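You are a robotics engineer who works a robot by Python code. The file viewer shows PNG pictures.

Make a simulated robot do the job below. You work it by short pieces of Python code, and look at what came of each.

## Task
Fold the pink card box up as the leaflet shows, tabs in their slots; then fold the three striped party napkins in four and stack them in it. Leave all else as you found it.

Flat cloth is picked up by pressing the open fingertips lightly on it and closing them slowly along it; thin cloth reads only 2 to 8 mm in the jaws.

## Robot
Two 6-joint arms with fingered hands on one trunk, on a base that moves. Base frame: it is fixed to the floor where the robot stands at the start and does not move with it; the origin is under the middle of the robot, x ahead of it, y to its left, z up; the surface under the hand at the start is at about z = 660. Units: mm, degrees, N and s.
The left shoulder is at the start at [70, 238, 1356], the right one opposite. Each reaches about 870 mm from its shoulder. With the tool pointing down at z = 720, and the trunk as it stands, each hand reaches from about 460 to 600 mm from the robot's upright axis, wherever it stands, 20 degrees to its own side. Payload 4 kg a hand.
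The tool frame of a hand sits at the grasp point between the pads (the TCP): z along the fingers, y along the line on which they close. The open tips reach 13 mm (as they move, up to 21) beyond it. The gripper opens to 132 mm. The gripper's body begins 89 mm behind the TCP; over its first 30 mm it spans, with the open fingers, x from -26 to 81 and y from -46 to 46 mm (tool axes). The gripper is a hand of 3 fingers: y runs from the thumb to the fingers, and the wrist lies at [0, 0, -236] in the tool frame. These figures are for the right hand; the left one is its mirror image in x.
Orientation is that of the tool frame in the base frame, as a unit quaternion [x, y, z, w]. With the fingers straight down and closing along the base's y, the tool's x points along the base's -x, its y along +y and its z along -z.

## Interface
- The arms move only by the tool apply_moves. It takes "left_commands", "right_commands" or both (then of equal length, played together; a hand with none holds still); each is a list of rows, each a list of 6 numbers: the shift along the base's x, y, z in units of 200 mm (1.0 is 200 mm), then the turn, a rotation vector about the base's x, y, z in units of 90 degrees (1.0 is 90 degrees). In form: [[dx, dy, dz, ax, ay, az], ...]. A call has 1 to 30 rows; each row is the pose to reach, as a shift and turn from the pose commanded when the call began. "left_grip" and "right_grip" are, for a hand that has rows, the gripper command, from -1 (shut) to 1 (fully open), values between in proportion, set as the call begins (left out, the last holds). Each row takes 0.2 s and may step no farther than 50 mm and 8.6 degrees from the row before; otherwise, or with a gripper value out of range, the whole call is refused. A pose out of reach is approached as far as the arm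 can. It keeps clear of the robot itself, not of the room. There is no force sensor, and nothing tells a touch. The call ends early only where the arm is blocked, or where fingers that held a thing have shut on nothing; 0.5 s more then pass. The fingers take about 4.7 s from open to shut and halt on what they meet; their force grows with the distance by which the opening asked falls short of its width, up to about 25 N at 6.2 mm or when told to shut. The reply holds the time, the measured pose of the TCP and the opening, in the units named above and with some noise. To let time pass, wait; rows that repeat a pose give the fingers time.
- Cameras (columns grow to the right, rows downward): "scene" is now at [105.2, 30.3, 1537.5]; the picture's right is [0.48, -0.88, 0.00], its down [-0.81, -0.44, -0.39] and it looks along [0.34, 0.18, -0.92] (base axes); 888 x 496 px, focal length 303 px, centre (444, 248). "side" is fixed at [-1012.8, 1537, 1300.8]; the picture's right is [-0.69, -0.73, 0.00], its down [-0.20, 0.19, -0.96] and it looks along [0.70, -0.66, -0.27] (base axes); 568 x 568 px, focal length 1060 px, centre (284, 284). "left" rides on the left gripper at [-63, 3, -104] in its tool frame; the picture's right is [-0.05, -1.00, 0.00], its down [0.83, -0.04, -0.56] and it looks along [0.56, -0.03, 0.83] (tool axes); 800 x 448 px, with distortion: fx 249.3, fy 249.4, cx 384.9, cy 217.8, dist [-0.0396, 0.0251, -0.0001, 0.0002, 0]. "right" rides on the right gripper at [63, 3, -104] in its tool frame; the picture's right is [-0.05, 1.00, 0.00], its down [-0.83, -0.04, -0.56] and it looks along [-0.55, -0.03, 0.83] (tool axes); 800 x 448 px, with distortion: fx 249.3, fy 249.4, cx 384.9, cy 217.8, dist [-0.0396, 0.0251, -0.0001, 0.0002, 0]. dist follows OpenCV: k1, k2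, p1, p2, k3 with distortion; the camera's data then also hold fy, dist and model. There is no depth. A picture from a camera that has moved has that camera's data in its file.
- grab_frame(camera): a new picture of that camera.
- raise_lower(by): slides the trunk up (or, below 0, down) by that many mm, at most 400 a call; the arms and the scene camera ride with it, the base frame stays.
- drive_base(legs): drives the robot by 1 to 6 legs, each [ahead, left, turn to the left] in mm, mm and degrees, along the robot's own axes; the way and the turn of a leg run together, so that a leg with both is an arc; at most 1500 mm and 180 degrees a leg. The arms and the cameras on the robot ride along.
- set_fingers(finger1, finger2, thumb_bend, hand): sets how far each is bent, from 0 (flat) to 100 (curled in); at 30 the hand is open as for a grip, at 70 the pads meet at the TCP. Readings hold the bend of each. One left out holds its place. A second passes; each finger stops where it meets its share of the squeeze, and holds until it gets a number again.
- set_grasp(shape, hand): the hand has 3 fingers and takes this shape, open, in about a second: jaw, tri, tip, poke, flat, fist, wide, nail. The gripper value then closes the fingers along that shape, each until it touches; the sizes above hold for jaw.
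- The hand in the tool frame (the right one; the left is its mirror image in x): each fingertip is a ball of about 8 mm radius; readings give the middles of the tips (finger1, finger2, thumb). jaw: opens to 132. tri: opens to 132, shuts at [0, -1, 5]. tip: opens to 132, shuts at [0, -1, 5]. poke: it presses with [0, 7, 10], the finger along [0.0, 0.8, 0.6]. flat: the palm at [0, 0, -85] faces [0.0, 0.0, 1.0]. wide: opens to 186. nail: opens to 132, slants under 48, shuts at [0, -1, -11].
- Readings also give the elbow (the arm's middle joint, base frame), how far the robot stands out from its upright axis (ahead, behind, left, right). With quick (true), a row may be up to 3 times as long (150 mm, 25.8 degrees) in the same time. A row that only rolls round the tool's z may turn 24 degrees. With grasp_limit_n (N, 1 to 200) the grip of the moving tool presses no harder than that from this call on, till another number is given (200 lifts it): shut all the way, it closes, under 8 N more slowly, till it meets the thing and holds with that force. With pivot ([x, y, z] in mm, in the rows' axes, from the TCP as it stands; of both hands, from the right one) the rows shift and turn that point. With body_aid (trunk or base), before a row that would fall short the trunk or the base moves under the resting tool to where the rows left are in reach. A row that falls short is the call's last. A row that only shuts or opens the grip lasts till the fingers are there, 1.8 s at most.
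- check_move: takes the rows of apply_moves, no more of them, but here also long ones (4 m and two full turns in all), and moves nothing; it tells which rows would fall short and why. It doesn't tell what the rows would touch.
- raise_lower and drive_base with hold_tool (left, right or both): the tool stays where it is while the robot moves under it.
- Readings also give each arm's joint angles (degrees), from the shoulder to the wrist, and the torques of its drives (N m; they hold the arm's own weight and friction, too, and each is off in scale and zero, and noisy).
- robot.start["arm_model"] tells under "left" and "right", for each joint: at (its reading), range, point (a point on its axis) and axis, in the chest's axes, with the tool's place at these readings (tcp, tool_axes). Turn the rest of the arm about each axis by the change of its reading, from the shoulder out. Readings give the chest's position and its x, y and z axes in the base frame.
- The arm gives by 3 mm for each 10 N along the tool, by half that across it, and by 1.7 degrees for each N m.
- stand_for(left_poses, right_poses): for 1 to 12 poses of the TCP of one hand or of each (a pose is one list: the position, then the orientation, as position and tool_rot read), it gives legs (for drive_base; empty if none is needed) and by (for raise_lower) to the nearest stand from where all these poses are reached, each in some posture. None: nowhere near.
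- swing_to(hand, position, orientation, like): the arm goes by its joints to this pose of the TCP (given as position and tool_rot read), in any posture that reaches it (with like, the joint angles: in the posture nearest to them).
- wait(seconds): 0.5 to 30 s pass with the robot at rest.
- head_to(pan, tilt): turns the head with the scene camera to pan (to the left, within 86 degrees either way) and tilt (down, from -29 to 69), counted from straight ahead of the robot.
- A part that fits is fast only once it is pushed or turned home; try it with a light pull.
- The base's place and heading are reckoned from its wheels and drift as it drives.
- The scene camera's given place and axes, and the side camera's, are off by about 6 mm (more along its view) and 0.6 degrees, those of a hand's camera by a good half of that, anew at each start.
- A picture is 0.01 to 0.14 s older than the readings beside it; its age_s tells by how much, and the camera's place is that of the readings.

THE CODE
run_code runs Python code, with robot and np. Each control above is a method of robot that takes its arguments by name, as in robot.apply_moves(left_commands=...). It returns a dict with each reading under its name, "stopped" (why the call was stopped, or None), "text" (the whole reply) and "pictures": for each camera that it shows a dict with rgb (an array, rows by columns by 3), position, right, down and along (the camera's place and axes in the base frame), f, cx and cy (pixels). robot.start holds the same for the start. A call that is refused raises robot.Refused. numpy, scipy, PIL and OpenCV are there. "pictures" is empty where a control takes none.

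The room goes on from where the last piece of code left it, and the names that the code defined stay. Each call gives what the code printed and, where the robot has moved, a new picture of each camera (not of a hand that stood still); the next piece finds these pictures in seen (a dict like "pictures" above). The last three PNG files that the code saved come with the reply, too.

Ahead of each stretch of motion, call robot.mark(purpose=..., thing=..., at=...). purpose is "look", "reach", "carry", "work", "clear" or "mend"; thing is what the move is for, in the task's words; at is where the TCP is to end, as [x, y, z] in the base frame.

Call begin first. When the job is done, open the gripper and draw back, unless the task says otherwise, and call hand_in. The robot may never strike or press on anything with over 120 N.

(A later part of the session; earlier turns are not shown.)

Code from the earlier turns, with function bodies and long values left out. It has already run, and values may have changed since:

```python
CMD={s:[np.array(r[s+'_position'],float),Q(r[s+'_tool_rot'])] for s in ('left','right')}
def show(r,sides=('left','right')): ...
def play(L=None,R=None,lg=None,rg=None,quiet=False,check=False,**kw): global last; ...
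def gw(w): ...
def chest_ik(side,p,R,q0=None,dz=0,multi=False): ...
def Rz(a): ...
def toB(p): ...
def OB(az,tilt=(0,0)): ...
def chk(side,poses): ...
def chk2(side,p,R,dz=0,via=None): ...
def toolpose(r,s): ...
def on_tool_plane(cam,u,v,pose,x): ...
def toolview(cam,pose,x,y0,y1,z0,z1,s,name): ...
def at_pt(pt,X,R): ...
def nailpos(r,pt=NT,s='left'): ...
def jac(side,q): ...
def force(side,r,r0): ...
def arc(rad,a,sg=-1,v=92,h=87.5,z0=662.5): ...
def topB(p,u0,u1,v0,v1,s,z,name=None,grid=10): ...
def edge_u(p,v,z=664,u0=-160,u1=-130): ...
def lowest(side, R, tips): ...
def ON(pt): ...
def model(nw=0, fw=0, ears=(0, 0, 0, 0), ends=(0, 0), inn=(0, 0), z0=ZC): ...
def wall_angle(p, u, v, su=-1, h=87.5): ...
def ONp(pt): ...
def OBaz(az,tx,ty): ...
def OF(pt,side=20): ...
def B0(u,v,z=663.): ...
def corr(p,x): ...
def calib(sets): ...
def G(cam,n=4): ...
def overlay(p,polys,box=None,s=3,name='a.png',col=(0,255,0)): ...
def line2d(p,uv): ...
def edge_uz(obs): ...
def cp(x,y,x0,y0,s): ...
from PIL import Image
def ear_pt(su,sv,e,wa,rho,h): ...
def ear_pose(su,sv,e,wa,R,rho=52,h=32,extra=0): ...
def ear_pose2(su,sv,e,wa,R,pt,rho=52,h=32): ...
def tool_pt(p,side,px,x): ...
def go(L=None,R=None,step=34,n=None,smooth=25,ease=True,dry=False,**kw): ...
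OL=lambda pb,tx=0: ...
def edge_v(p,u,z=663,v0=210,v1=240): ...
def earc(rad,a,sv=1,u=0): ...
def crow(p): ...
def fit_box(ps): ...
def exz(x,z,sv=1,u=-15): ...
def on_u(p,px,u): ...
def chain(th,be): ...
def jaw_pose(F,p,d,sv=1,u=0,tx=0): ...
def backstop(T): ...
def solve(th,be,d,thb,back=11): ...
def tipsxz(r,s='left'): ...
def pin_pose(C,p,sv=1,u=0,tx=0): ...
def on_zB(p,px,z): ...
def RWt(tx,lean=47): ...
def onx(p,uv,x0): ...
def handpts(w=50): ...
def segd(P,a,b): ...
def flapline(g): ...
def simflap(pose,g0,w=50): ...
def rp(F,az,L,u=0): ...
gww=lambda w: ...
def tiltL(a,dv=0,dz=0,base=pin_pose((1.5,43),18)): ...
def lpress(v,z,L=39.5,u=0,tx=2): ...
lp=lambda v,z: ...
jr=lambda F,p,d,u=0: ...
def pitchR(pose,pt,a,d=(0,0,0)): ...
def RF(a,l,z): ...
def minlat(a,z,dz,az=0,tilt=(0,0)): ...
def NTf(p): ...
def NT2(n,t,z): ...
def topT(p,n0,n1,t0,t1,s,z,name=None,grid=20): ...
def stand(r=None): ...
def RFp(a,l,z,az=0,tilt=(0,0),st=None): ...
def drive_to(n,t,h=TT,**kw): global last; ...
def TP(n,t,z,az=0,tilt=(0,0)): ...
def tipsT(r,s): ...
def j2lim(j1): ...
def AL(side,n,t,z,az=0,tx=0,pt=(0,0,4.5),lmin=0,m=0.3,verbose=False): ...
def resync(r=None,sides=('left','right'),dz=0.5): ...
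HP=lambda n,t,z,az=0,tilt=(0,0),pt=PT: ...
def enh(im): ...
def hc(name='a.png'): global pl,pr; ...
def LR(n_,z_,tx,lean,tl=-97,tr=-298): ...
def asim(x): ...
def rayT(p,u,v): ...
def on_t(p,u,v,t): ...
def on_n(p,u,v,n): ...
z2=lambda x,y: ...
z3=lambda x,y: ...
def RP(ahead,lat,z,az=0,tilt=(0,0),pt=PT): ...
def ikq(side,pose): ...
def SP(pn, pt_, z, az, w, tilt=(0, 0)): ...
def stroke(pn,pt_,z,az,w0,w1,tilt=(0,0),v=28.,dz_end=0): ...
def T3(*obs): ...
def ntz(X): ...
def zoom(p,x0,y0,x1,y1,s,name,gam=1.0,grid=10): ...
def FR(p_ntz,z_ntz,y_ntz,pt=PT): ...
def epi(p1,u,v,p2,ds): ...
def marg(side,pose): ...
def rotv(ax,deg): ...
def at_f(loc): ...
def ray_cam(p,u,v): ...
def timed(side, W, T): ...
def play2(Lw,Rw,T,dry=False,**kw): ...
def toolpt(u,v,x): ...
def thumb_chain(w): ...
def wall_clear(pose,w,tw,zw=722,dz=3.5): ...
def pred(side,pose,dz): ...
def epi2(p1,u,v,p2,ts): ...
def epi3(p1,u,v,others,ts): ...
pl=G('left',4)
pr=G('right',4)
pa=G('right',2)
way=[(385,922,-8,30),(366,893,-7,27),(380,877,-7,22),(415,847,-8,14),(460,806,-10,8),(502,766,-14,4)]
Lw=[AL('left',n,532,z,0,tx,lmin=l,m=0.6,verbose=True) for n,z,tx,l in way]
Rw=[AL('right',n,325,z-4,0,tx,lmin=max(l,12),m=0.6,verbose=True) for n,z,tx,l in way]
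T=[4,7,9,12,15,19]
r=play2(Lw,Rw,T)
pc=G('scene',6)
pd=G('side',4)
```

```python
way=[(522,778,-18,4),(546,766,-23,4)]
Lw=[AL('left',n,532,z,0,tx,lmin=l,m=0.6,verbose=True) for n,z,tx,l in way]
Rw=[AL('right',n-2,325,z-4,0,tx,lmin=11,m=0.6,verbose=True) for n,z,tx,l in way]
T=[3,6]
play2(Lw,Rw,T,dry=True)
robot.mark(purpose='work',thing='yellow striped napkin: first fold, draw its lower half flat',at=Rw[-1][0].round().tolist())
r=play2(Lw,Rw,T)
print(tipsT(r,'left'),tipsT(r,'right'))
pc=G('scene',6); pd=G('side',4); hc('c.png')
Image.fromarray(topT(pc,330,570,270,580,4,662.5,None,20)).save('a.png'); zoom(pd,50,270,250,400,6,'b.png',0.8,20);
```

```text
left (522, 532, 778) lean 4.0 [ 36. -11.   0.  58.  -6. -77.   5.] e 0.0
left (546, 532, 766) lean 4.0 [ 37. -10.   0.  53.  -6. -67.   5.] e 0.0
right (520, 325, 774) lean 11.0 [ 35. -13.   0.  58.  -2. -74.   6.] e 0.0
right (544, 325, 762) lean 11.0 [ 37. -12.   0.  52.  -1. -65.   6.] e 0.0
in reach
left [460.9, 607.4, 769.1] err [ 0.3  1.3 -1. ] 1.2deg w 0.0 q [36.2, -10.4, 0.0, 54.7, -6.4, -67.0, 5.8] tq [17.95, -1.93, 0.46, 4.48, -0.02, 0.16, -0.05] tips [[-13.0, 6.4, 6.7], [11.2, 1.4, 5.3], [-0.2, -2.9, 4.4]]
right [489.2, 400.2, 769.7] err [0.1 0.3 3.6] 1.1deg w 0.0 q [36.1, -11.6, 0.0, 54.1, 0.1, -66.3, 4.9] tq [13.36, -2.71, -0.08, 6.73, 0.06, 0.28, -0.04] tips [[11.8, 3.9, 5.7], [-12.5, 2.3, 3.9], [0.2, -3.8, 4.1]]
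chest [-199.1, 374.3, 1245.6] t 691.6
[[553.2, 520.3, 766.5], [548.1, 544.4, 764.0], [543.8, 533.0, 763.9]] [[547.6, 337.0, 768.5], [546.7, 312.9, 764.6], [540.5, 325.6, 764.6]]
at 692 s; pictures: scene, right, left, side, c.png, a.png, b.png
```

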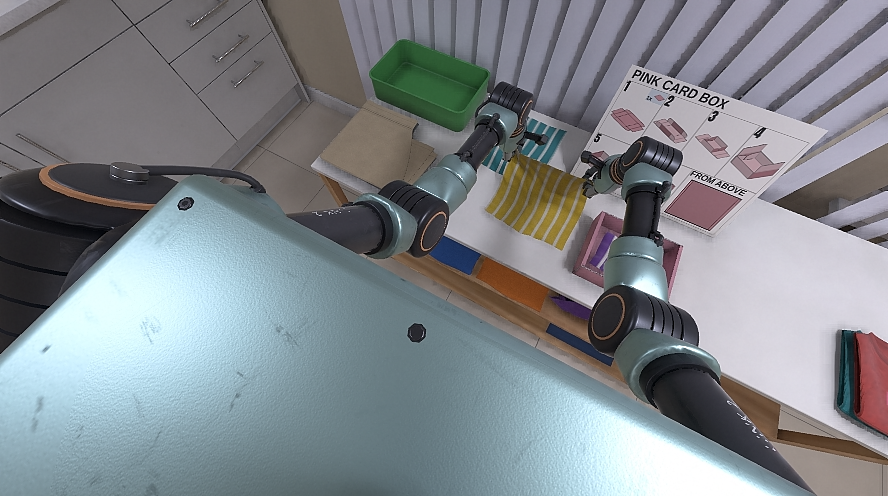

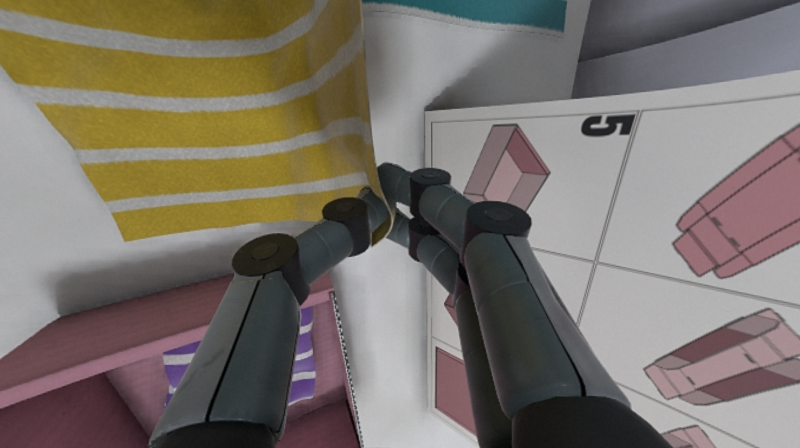

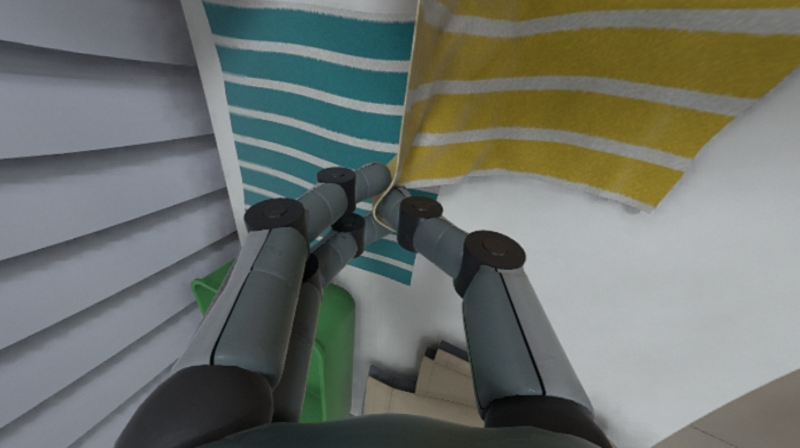

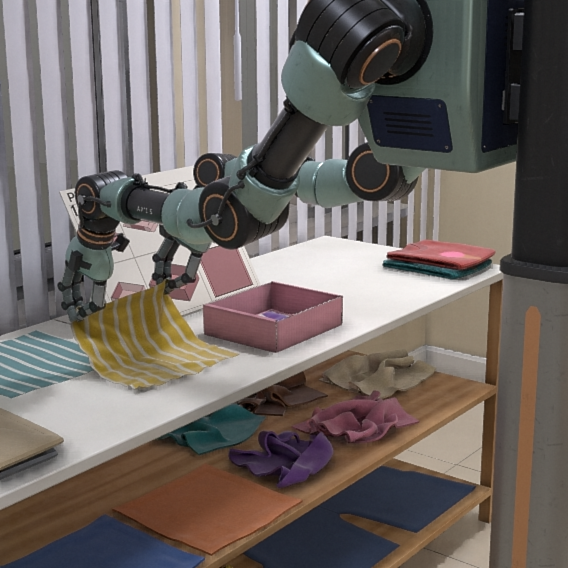

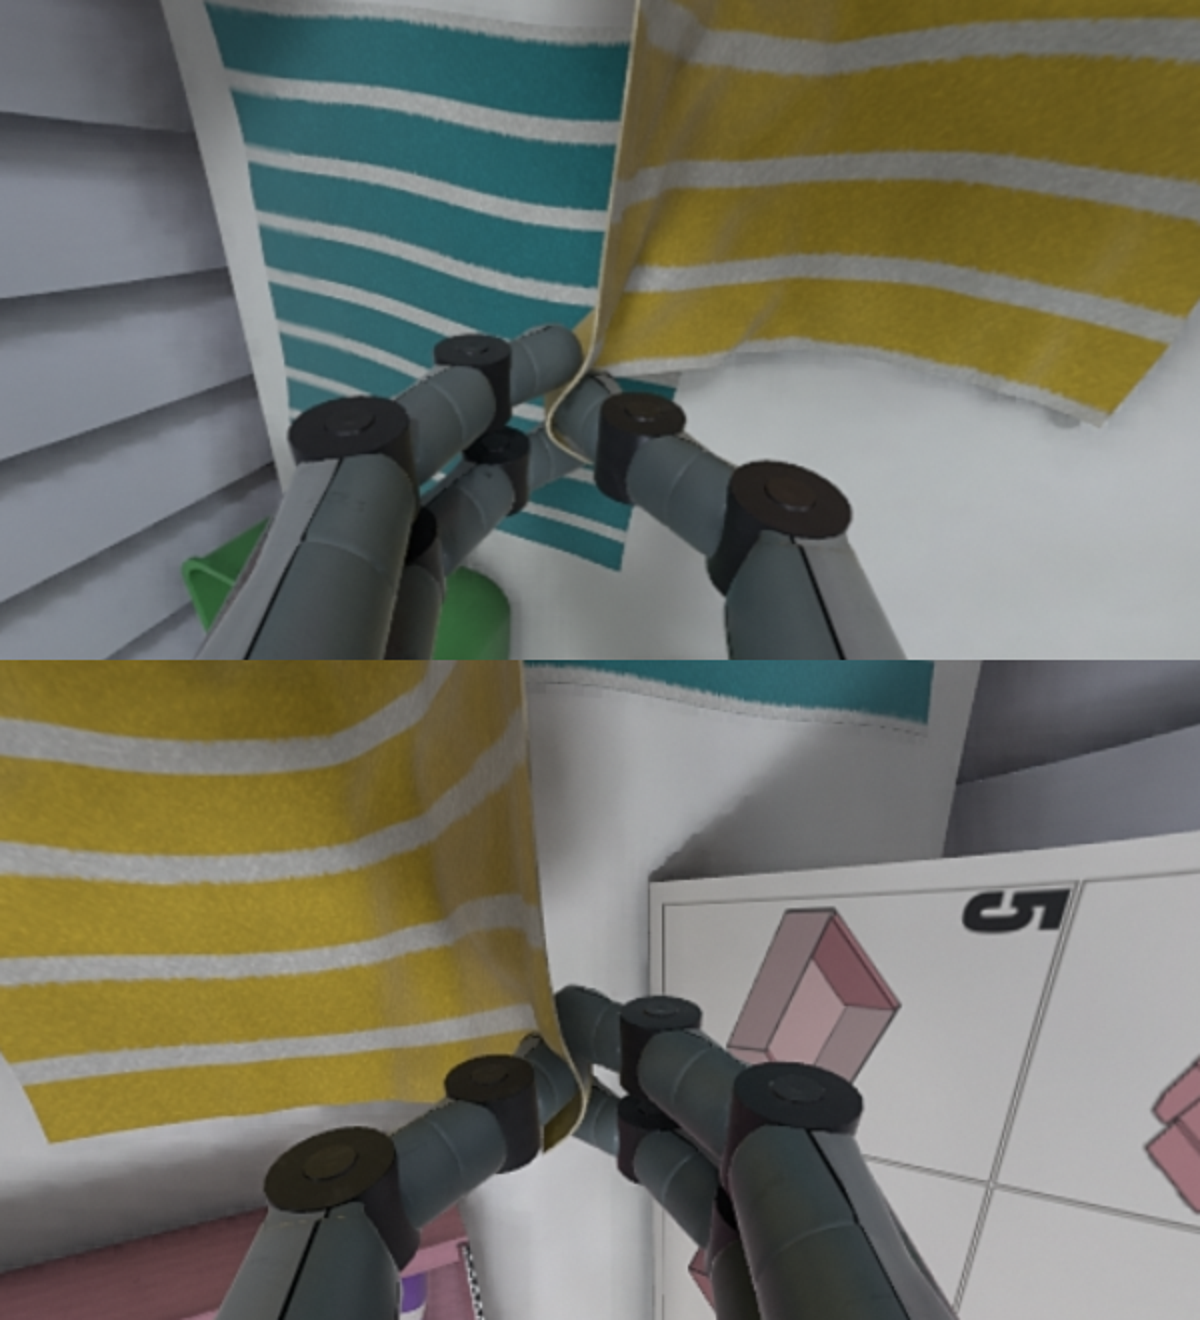

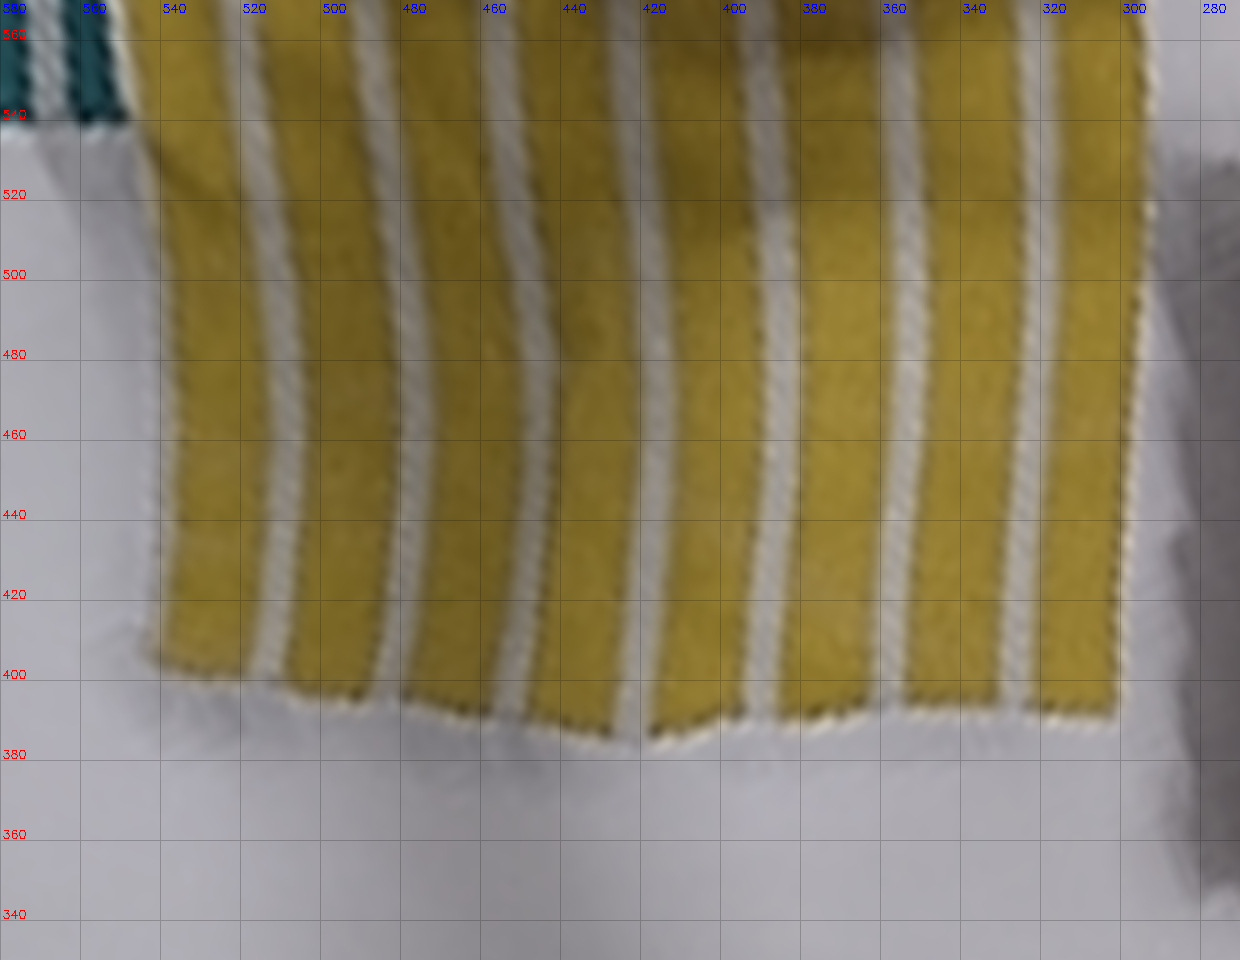

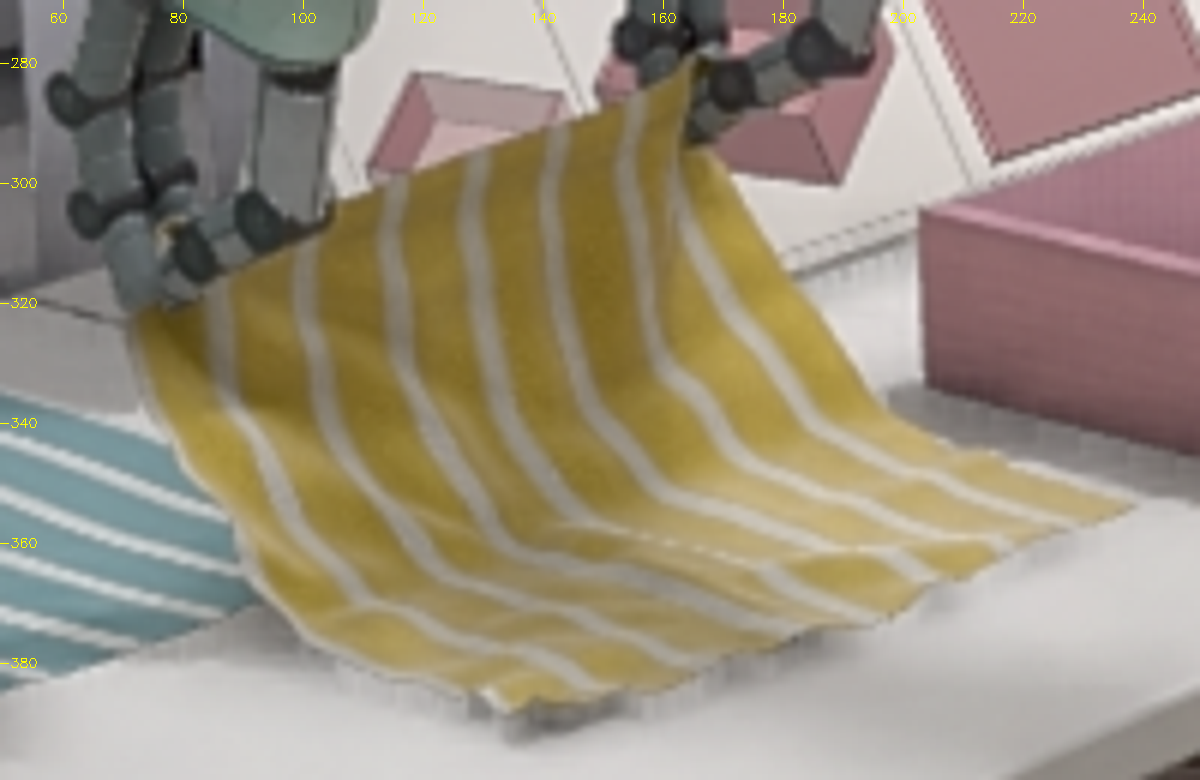

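```python
way=[(522,754,-19,4),(490,738,-14,4),(455,712,-10,5),(431,691,-8,6),(420,679,-8,7)]
Lw=[AL('left',n,530,z,0,tx,lmin=l,m=0.6,verbose=True) for n,z,tx,l in way]
Rw=[AL('right',n-d,323,z-3,0,tx,lmin=12,m=0.6,verbose=True) for (n,z,tx,l),d in zip(way,(3,5,7,9,10))]
T=[3,6,9,12,14]
play2(Lw,Rw,T,dry=True)
robot.mark(purpose='work',thing='yellow striped napkin: first fold, edge to edge',at=Rw[-1][0].round().tolist())
r=play2(Lw,Rw,T)
print(tipsT(r,'left'),tipsT(r,'right'))
pc=G('scene',6); pd=G('side',4); hc('c.png')
Image.fromarray(topT(pc,330,570,270,580,4,665,None,20)).save('a.png'); zoom(pd,70,290,270,410,6,'b.png',0.8,20);
```

```text
left (522, 530, 754) lean 4.0 [ 35. -11.   0.  55.  -6. -72.   5.] e 0.0
left (490, 530, 738) lean 4.0 [ 33. -11.   0.  58.  -6. -76.   5.] e 0.0
left (455, 530, 712) lean 5.0 [ 29. -11.   0.  60.  -5. -79.   4.] e 0.0
left (431, 530, 691) lean 7.0 [ 25. -10.   0.  62.  -2. -79.   3.] e 0.0
left (420, 530, 679) lean 8.0 [ 23.  -9.   0.  63.  -1. -78.   2.] e 0.0
right (519, 323, 751) lean 12.0 [ 34. -12.   0.  55.   0. -70.   6.] e 0.0
right (485, 323, 735) lean 13.0 [ 31. -11.   0.  59.   2. -75.   5.] e 0.0
right (448, 323, 709) lean 17.0 [ 26. -10.   0.  62.   7. -77.   3.] e 0.0
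right (422, 323, 688) lean 19.0 [ 23.  -9.   0.  63.  10. -77.   2.] e 0.0
right (410, 323, 676) lean 19.0 [ 21.  -9.   0.  64.  10. -76.   2.] e 0.0
in reach
left [336.8, 587.1, 682.7] err [-0.6  0.9 -0.7] 1.2deg w 0.0 q [22.2, -9.4, 0.0, 64.0, -1.1, -77.0, 3.1] tq [15.08, -2.65, 0.51, 3.86, -0.04, 0.09, 0.01] tips [[-13.0, 6.4, 6.7], [11.2, 1.4, 5.3], [-0.2, -2.9, 4.4]]
right [357.8, 378.8, 684.3] err [-0.2  0.9  4.1] 1.1deg w 0.0 q [20.4, -8.7, 0.0, 64.9, 11.7, -76.4, 1.1] tq [10.43, -2.48, 0.02, 5.95, 0.19, 0.12, -0.07] tips [[11.8, 3.9, 5.7], [-12.5, 2.3, 3.9], [0.2, -3.8, 4.1]]
chest [-200.4, 374.1, 1245.6] t 695.0
[[426.4, 518.0, 678.9], [421.1, 542.0, 676.1], [416.8, 530.7, 678.0]] [[413.6, 335.4, 683.6], [412.5, 312.0, 676.7], [406.1, 324.1, 680.0]]
at 695 s; pictures: scene, right, left, side, c.png, a.png, b.png
```

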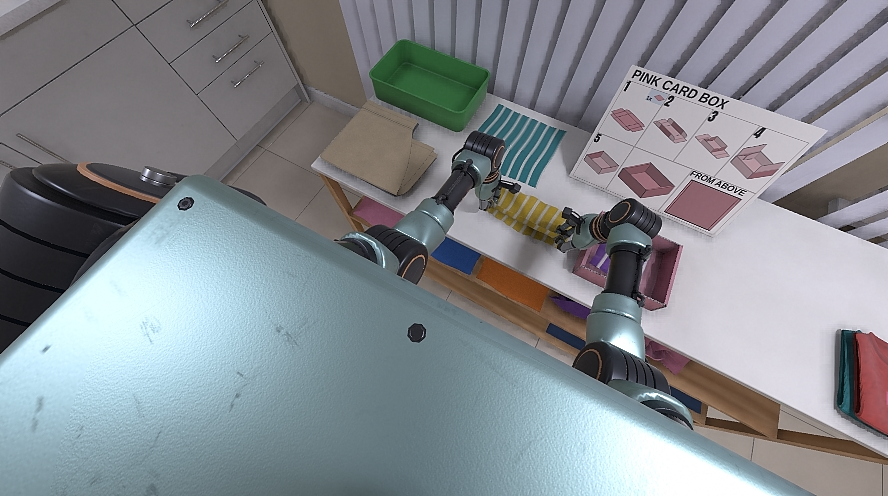

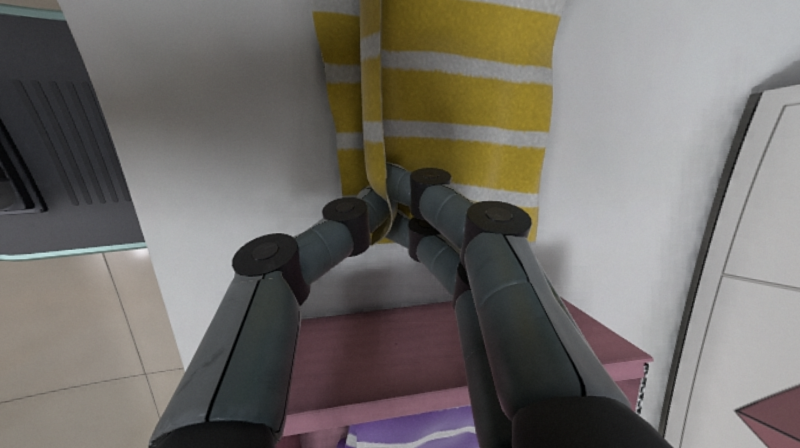

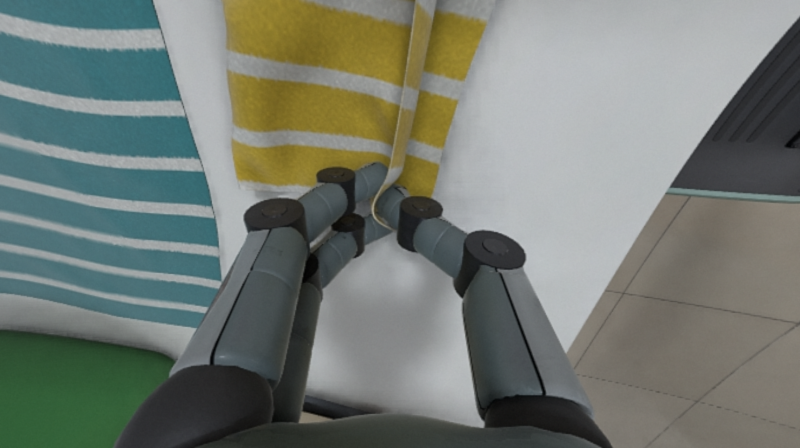

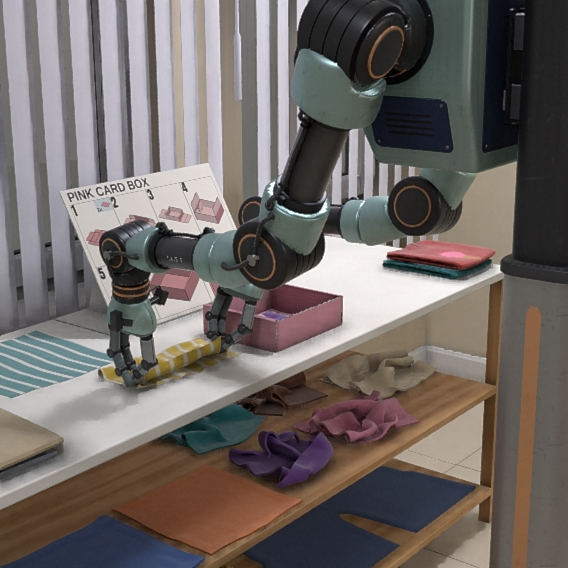

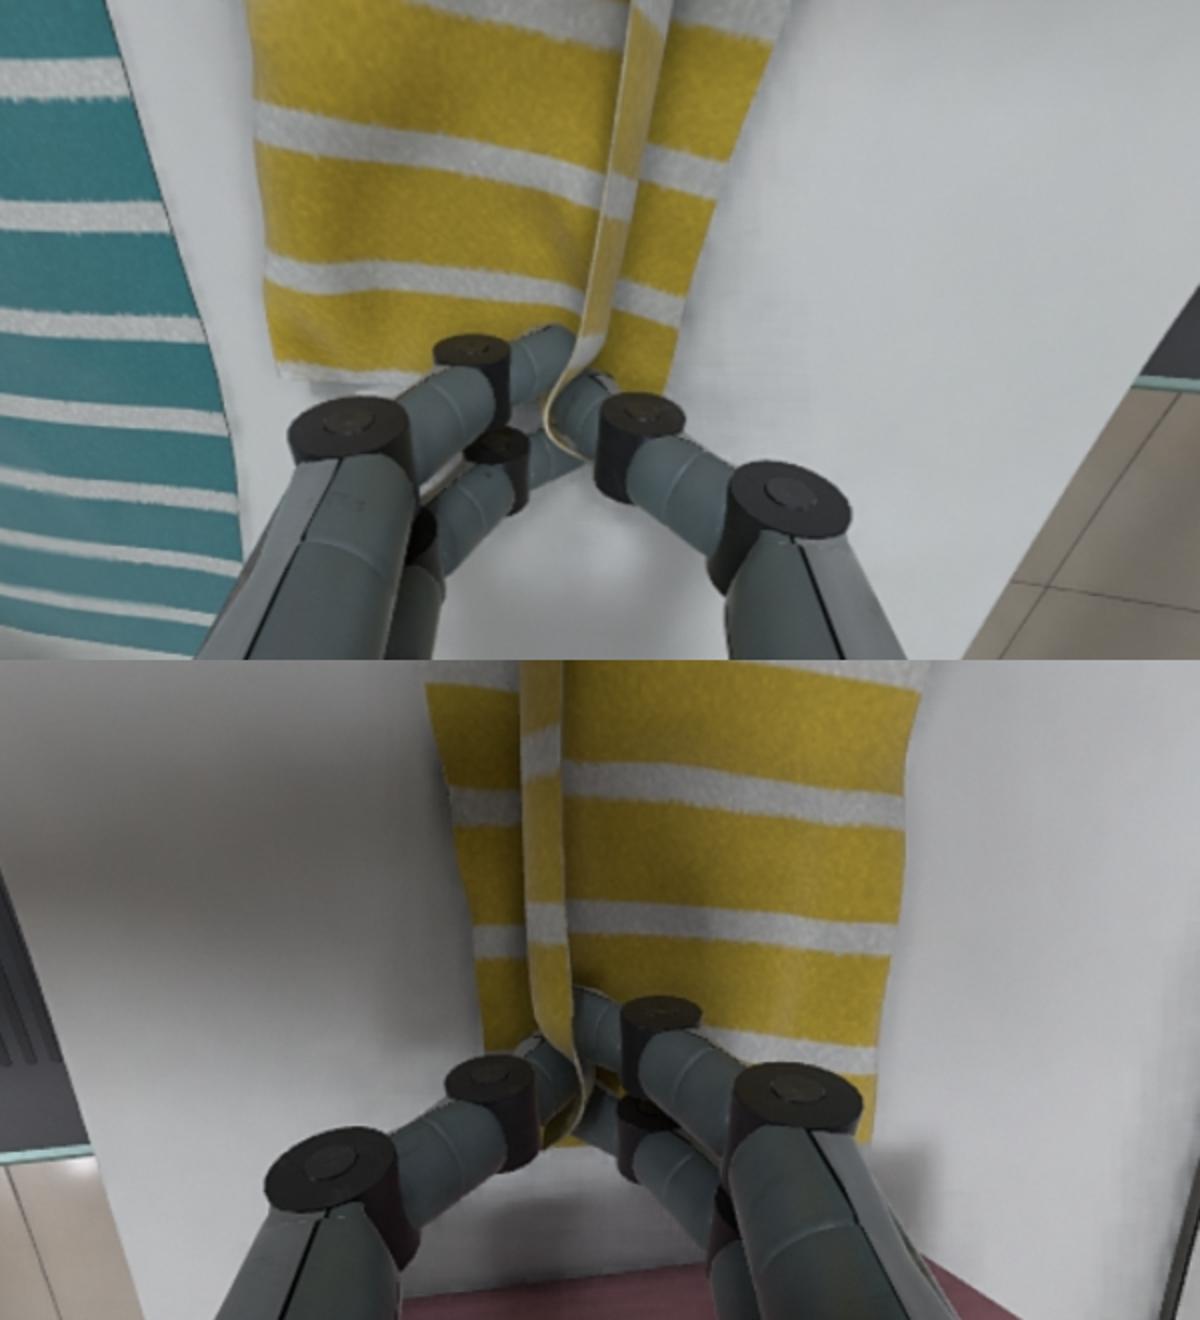

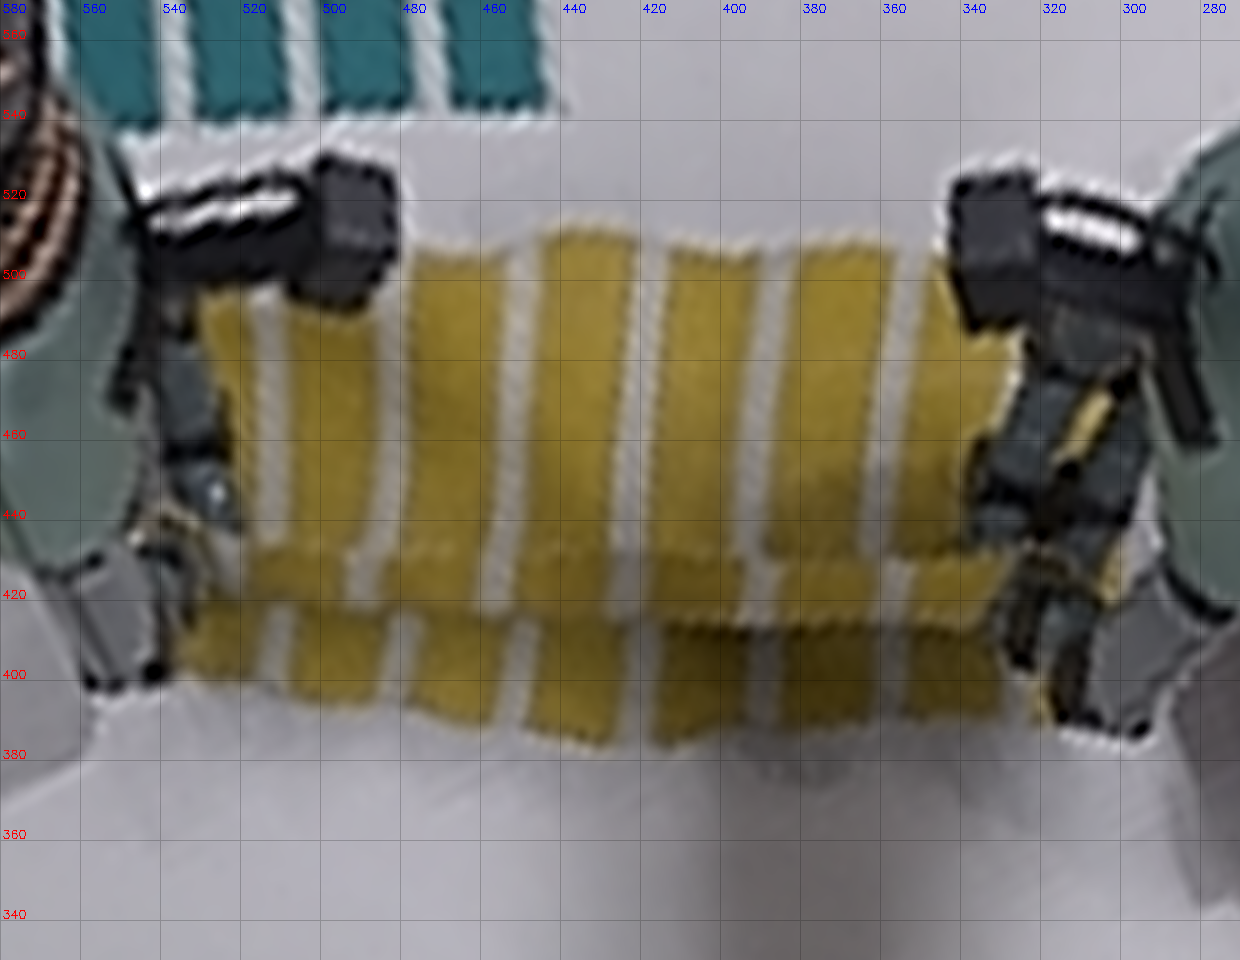

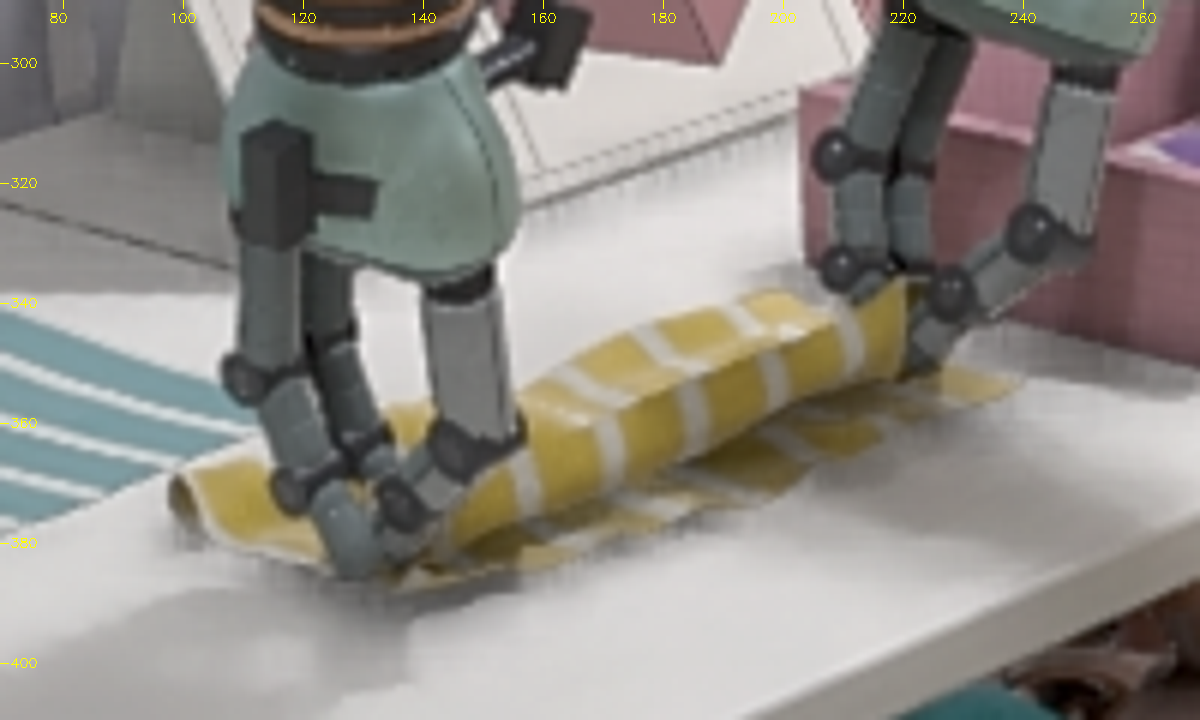

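```python
way=[(411,679,-6,8),(390,680,-2,9),(378,690,1,10),(382,738,2,10)]
Lw=[AL('left',n,530,z,0,tx,lmin=l,m=0.6,verbose=True) for n,z,tx,l in way]
Rw=[AL('right',n-9,323,z-3,0,tx,lmin=19,m=0.6,verbose=True) for (n,z,tx,l) in way]
T=[3,8,10,13]
play2(Lw,Rw,T,dry=True)
robot.mark(purpose='clear',thing='yellow striped napkin',at=Rw[-1][0].round().tolist())
r=play2(Lw,Rw,T,lg=gw(62),rg=gww(66))
pc=G('scene',6); pd=G('side',4); hc('c.png')
Image.fromarray(np.hstack([topT(pl,340,540,420,570,4,665,None,10),topT(pr,340,540,280,430,4,665,None,10)])).save('a.png'); zoom(pd,70,290,270,410,6,'b.png',0.8,20);
```

```text
left (411, 530, 679) lean 8.0 [ 23.  -9.   0.  63.  -1. -80.   3.] e 0.0
left (390, 530, 680) lean 9.0 [ 22.  -9.   0.  65.   1. -85.   2.] e 0.0
left (378, 530, 690) lean 10.0 [ 22.  -9.   0.  67.   2. -89.   3.] e 0.0
left (382, 530, 738) lean 10.0 [ 23.  -9.   0.  73.   2. -98.   3.] e 0.0
right (402, 323, 676) lean 19.0 [ 21.  -9.   0.  64.  10. -78.   2.] e 0.0
right (381, 323, 677) lean 20.0 [ 20.  -9.   0.  65.  12. -82.   2.] e 0.0
right (369, 323, 687) lean 20.0 [ 20.  -9.   0.  68.  12. -87.   3.] e 0.0
right (373, 323, 735) lean 22.0 [ 20.  -9.   0.  75.  14. -96.   5.] e 0.0
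in reach
left [300.0, 581.8, 741.6] err [-0.5  0.9 -0.8] 1.3deg w 61.6 q [22.1, -9.4, 0.0, 75.2, 1.5, -98.0, 4.2] tq [15.0, -2.27, 0.46, 4.17, 0.14, -0.15, -0.04] tips [[-11.8, 38.8, 5.1], [12.1, 38.6, 5.0], [-0.3, -40.2, 4.3]]
right [321.6, 372.5, 743.5] err [-0.6  0.1  4.3] 0.8deg w 65.6 q [19.8, -8.4, 0.0, 76.3, 14.9, -96.5, 5.1] tq [11.06, -2.21, 0.03, 5.82, 0.46, 0.0, -0.06] tips [[12.0, 41.7, 5.9], [-12.7, 41.7, 5.1], [0.1, -42.1, 4.5]]
chest [-200.3, 374.0, 1245.6] t 698.1
at 698 s; pictures: scene, right, left, side, c.png, a.png, b.png
```

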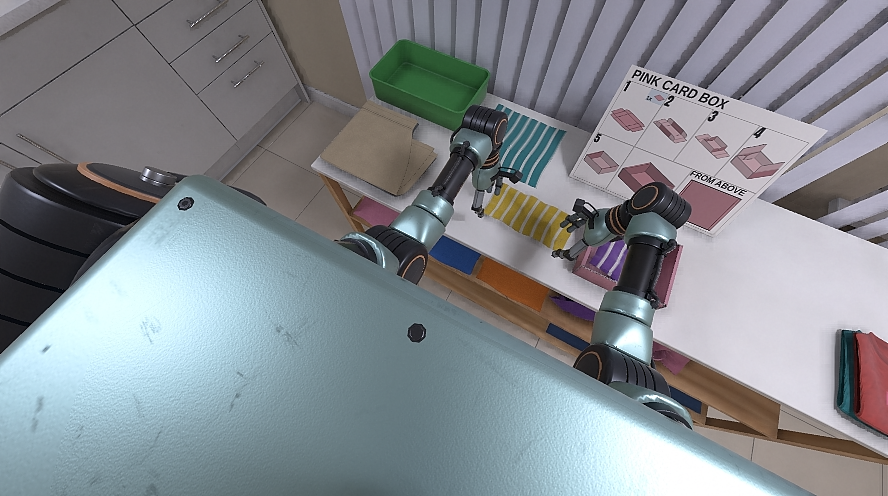

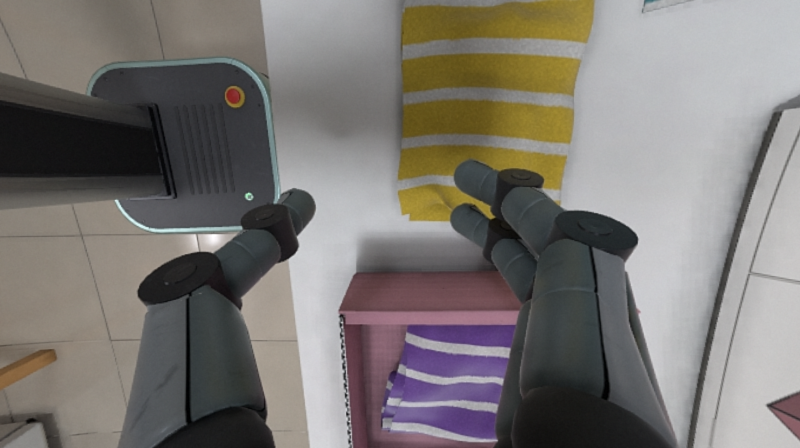

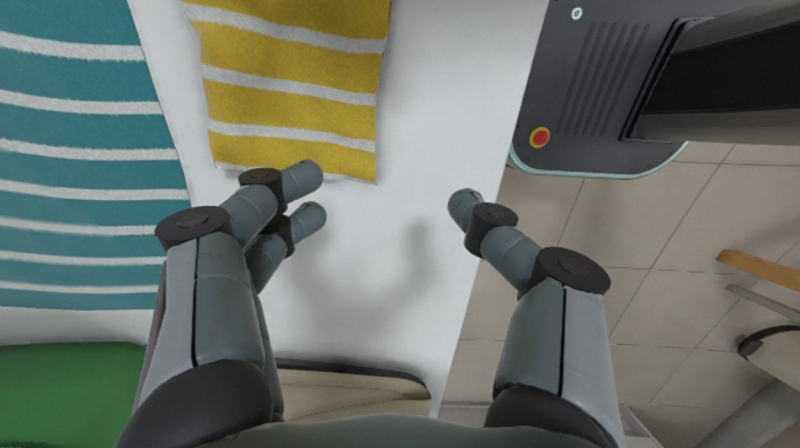

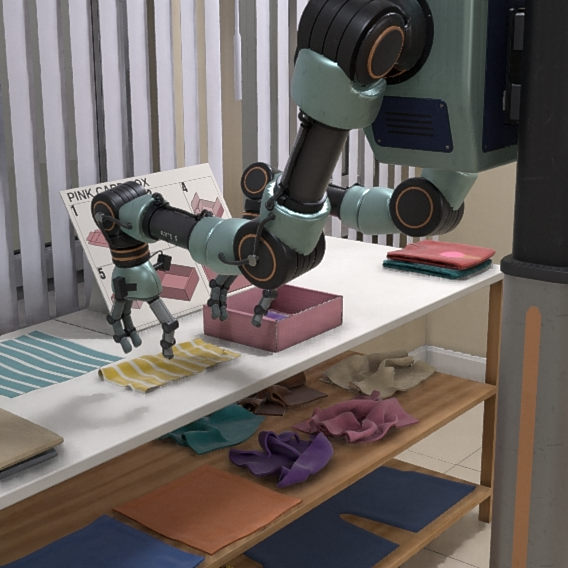

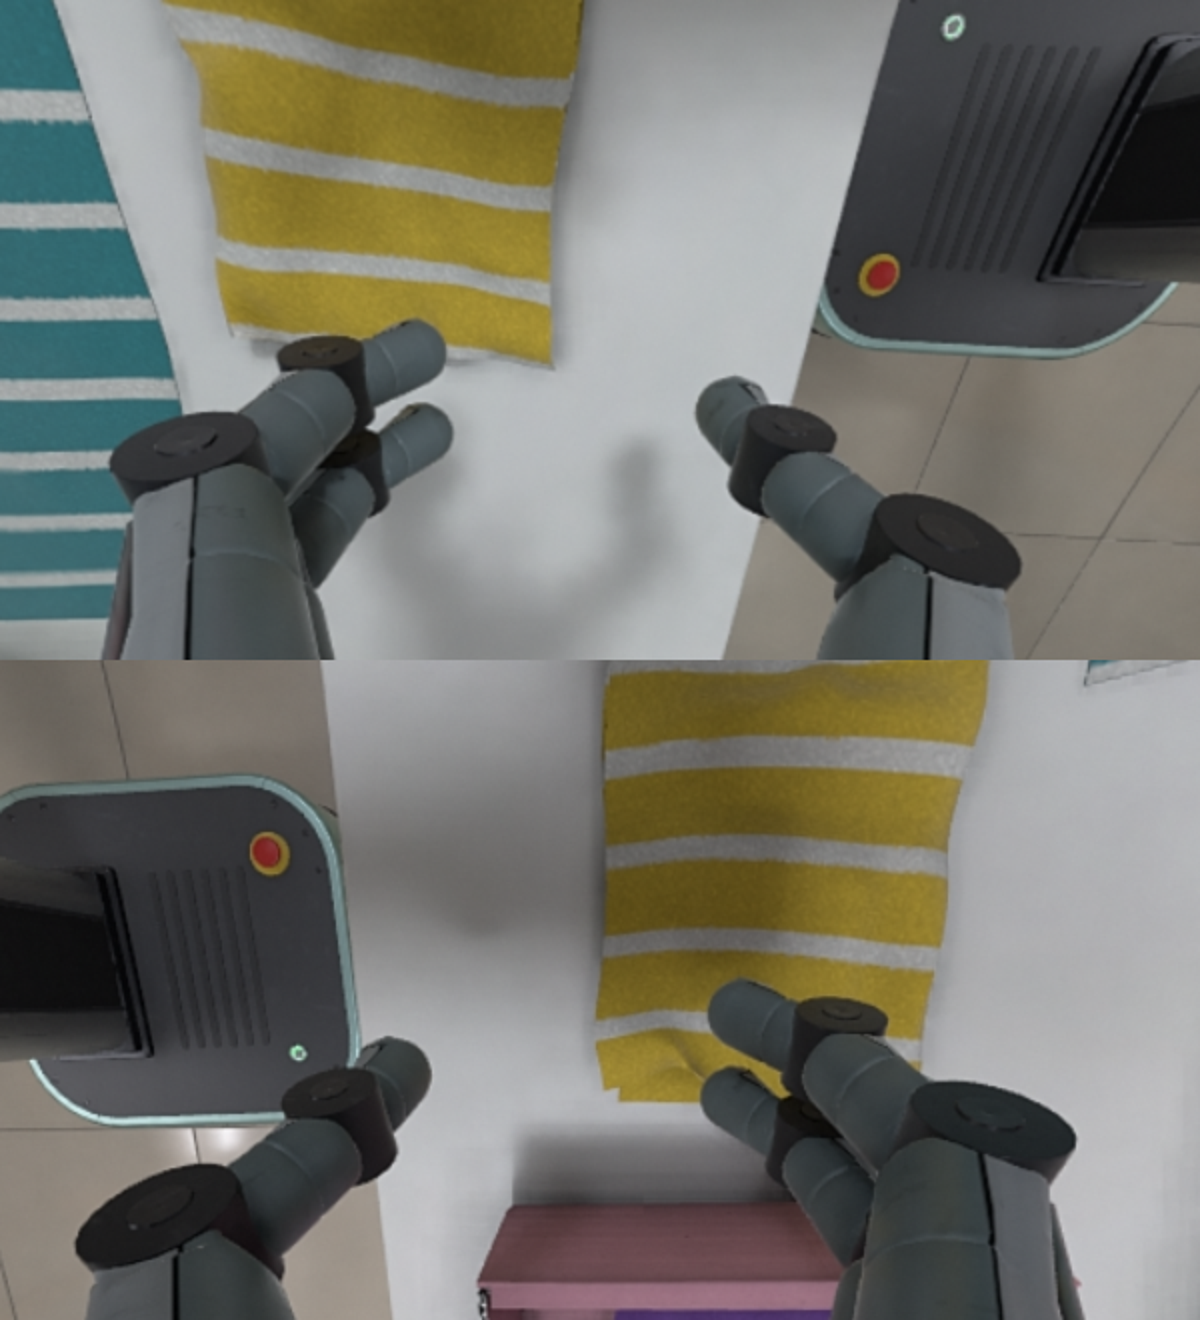

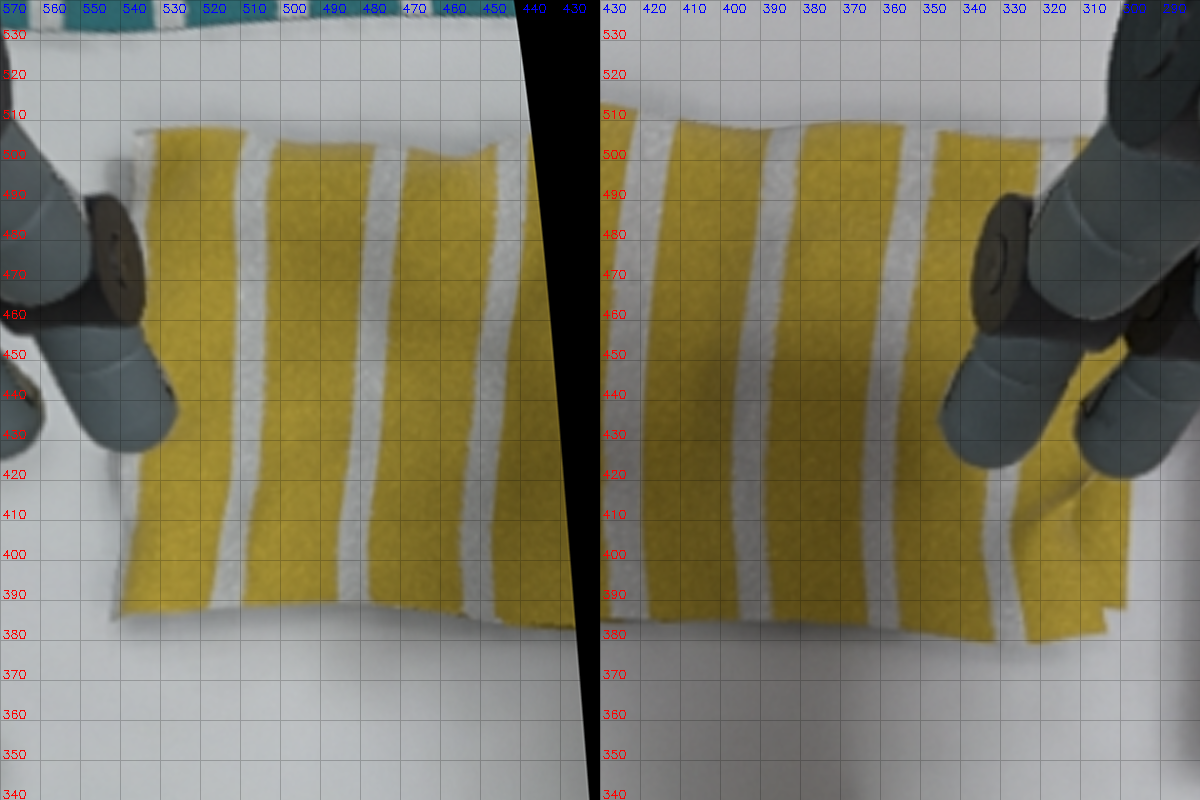

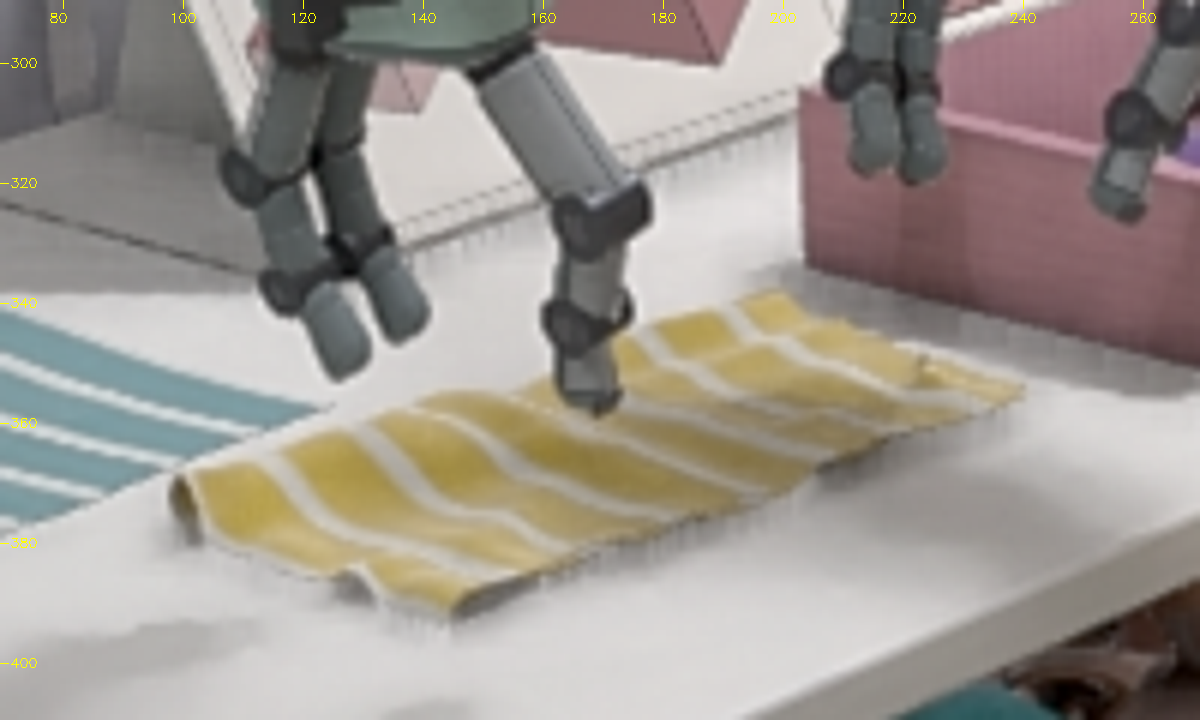

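```python
Lp=RP(575,135,772,0,(0,3)); Rw=[RP(545,-105,762,40,(0,-13)),RP(570,-155,758,90,(0,0))]
print(marg('left',Lp),[marg('right',w) for w in Rw])
robot.mark(purpose='reach',thing='yellow striped napkin, middle for the second fold',at=NT2(463,419,760).round().tolist())
r=go(L=[Lp],R=Rw,n=14,ease=False)
r=drive_to(-107,575); resync()
ps=G('scene',4); pr=G('right',3)
Image.fromarray(np.vstack([topT(pr,360,530,280,560,4,667,None,10),topT(ps,360,530,280,560,4,667,None,10)])).save('a.png'); print(tipsT(r,'right'))
```

```text
(0.0, 0.6, [31.0, -12.0, 0.0, 68.0, -7.0, -99.0, 5.0]) [(0.0, -0.1, [24.0, -10.0, 0.0, 76.0, 4.0, -99.0, -35.0]), (0.0, 1.6, [29.0, -10.0, 0.0, 69.0, -9.0, -98.0, -86.0])]
left [339.8, 595.0, 775.9] err [-0.5  0.9 -0.6] 1.0deg w 61.6 q [29.6, -11.8, 0.0, 70.2, -7.4, -98.9, 5.1] tq [16.48, -2.55, 0.53, 4.19, 0.08, -0.06, -0.04] tips [[-11.8, 38.8, 5.1], [12.1, 38.6, 5.0], [-0.3, -40.2, 4.3]]
right [380.6, 306.9, 766.2] err [-0.1  0.2  3.7] 1.3deg w 65.6 q [29.6, -9.7, 0.0, 68.9, -8.1, -99.6, -86.8] tq [12.78, -2.31, 0.06, 6.0, 0.09, 0.04, 0.03] tips [[12.0, 41.7, 5.9], [-12.7, 41.7, 5.1], [0.1, -42.1, 4.5]]
chest [-199.8, 374.0, 1245.6] t 701.4
leg [44.1, 178.0, -0.6] now [-103.4  576.1] 8.1 None
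left [358.4, 770.1, 775.4] err [-5.4  0.4 -1.1] 1.3deg w 61.6 q [29.6, -11.7, 0.0, 70.1, -7.4, -98.9, 5.1] tq [16.35, -3.05, 0.49, 4.2, 0.13, -0.12, -0.05] tips [[-11.8, 38.8, 5.1], [12.1, 38.6, 5.0], [-0.3, -40.2, 4.3]]
right [395.9, 481.7, 766.0] err [-3.9  0.   3.5] 1.3deg w 65.6 q [29.8, -9.8, 0.0, 68.5, -8.5, -99.6, -86.6] tq [12.21, -2.71, -0.26, 6.56, -0.12, -0.11, -0.07] tips [[12.0, 41.7, 5.9], [-12.7, 41.7, 5.1], [0.1, -42.1, 4.5]]
chest [-183.8, 555.9, 1245.6] t 703.3
[[449.7, 460.3, 760.3], [474.4, 460.5, 760.6], [462.1, 376.6, 761.5]]
at 703 s; pictures: scene, right, left, side, a.png
```

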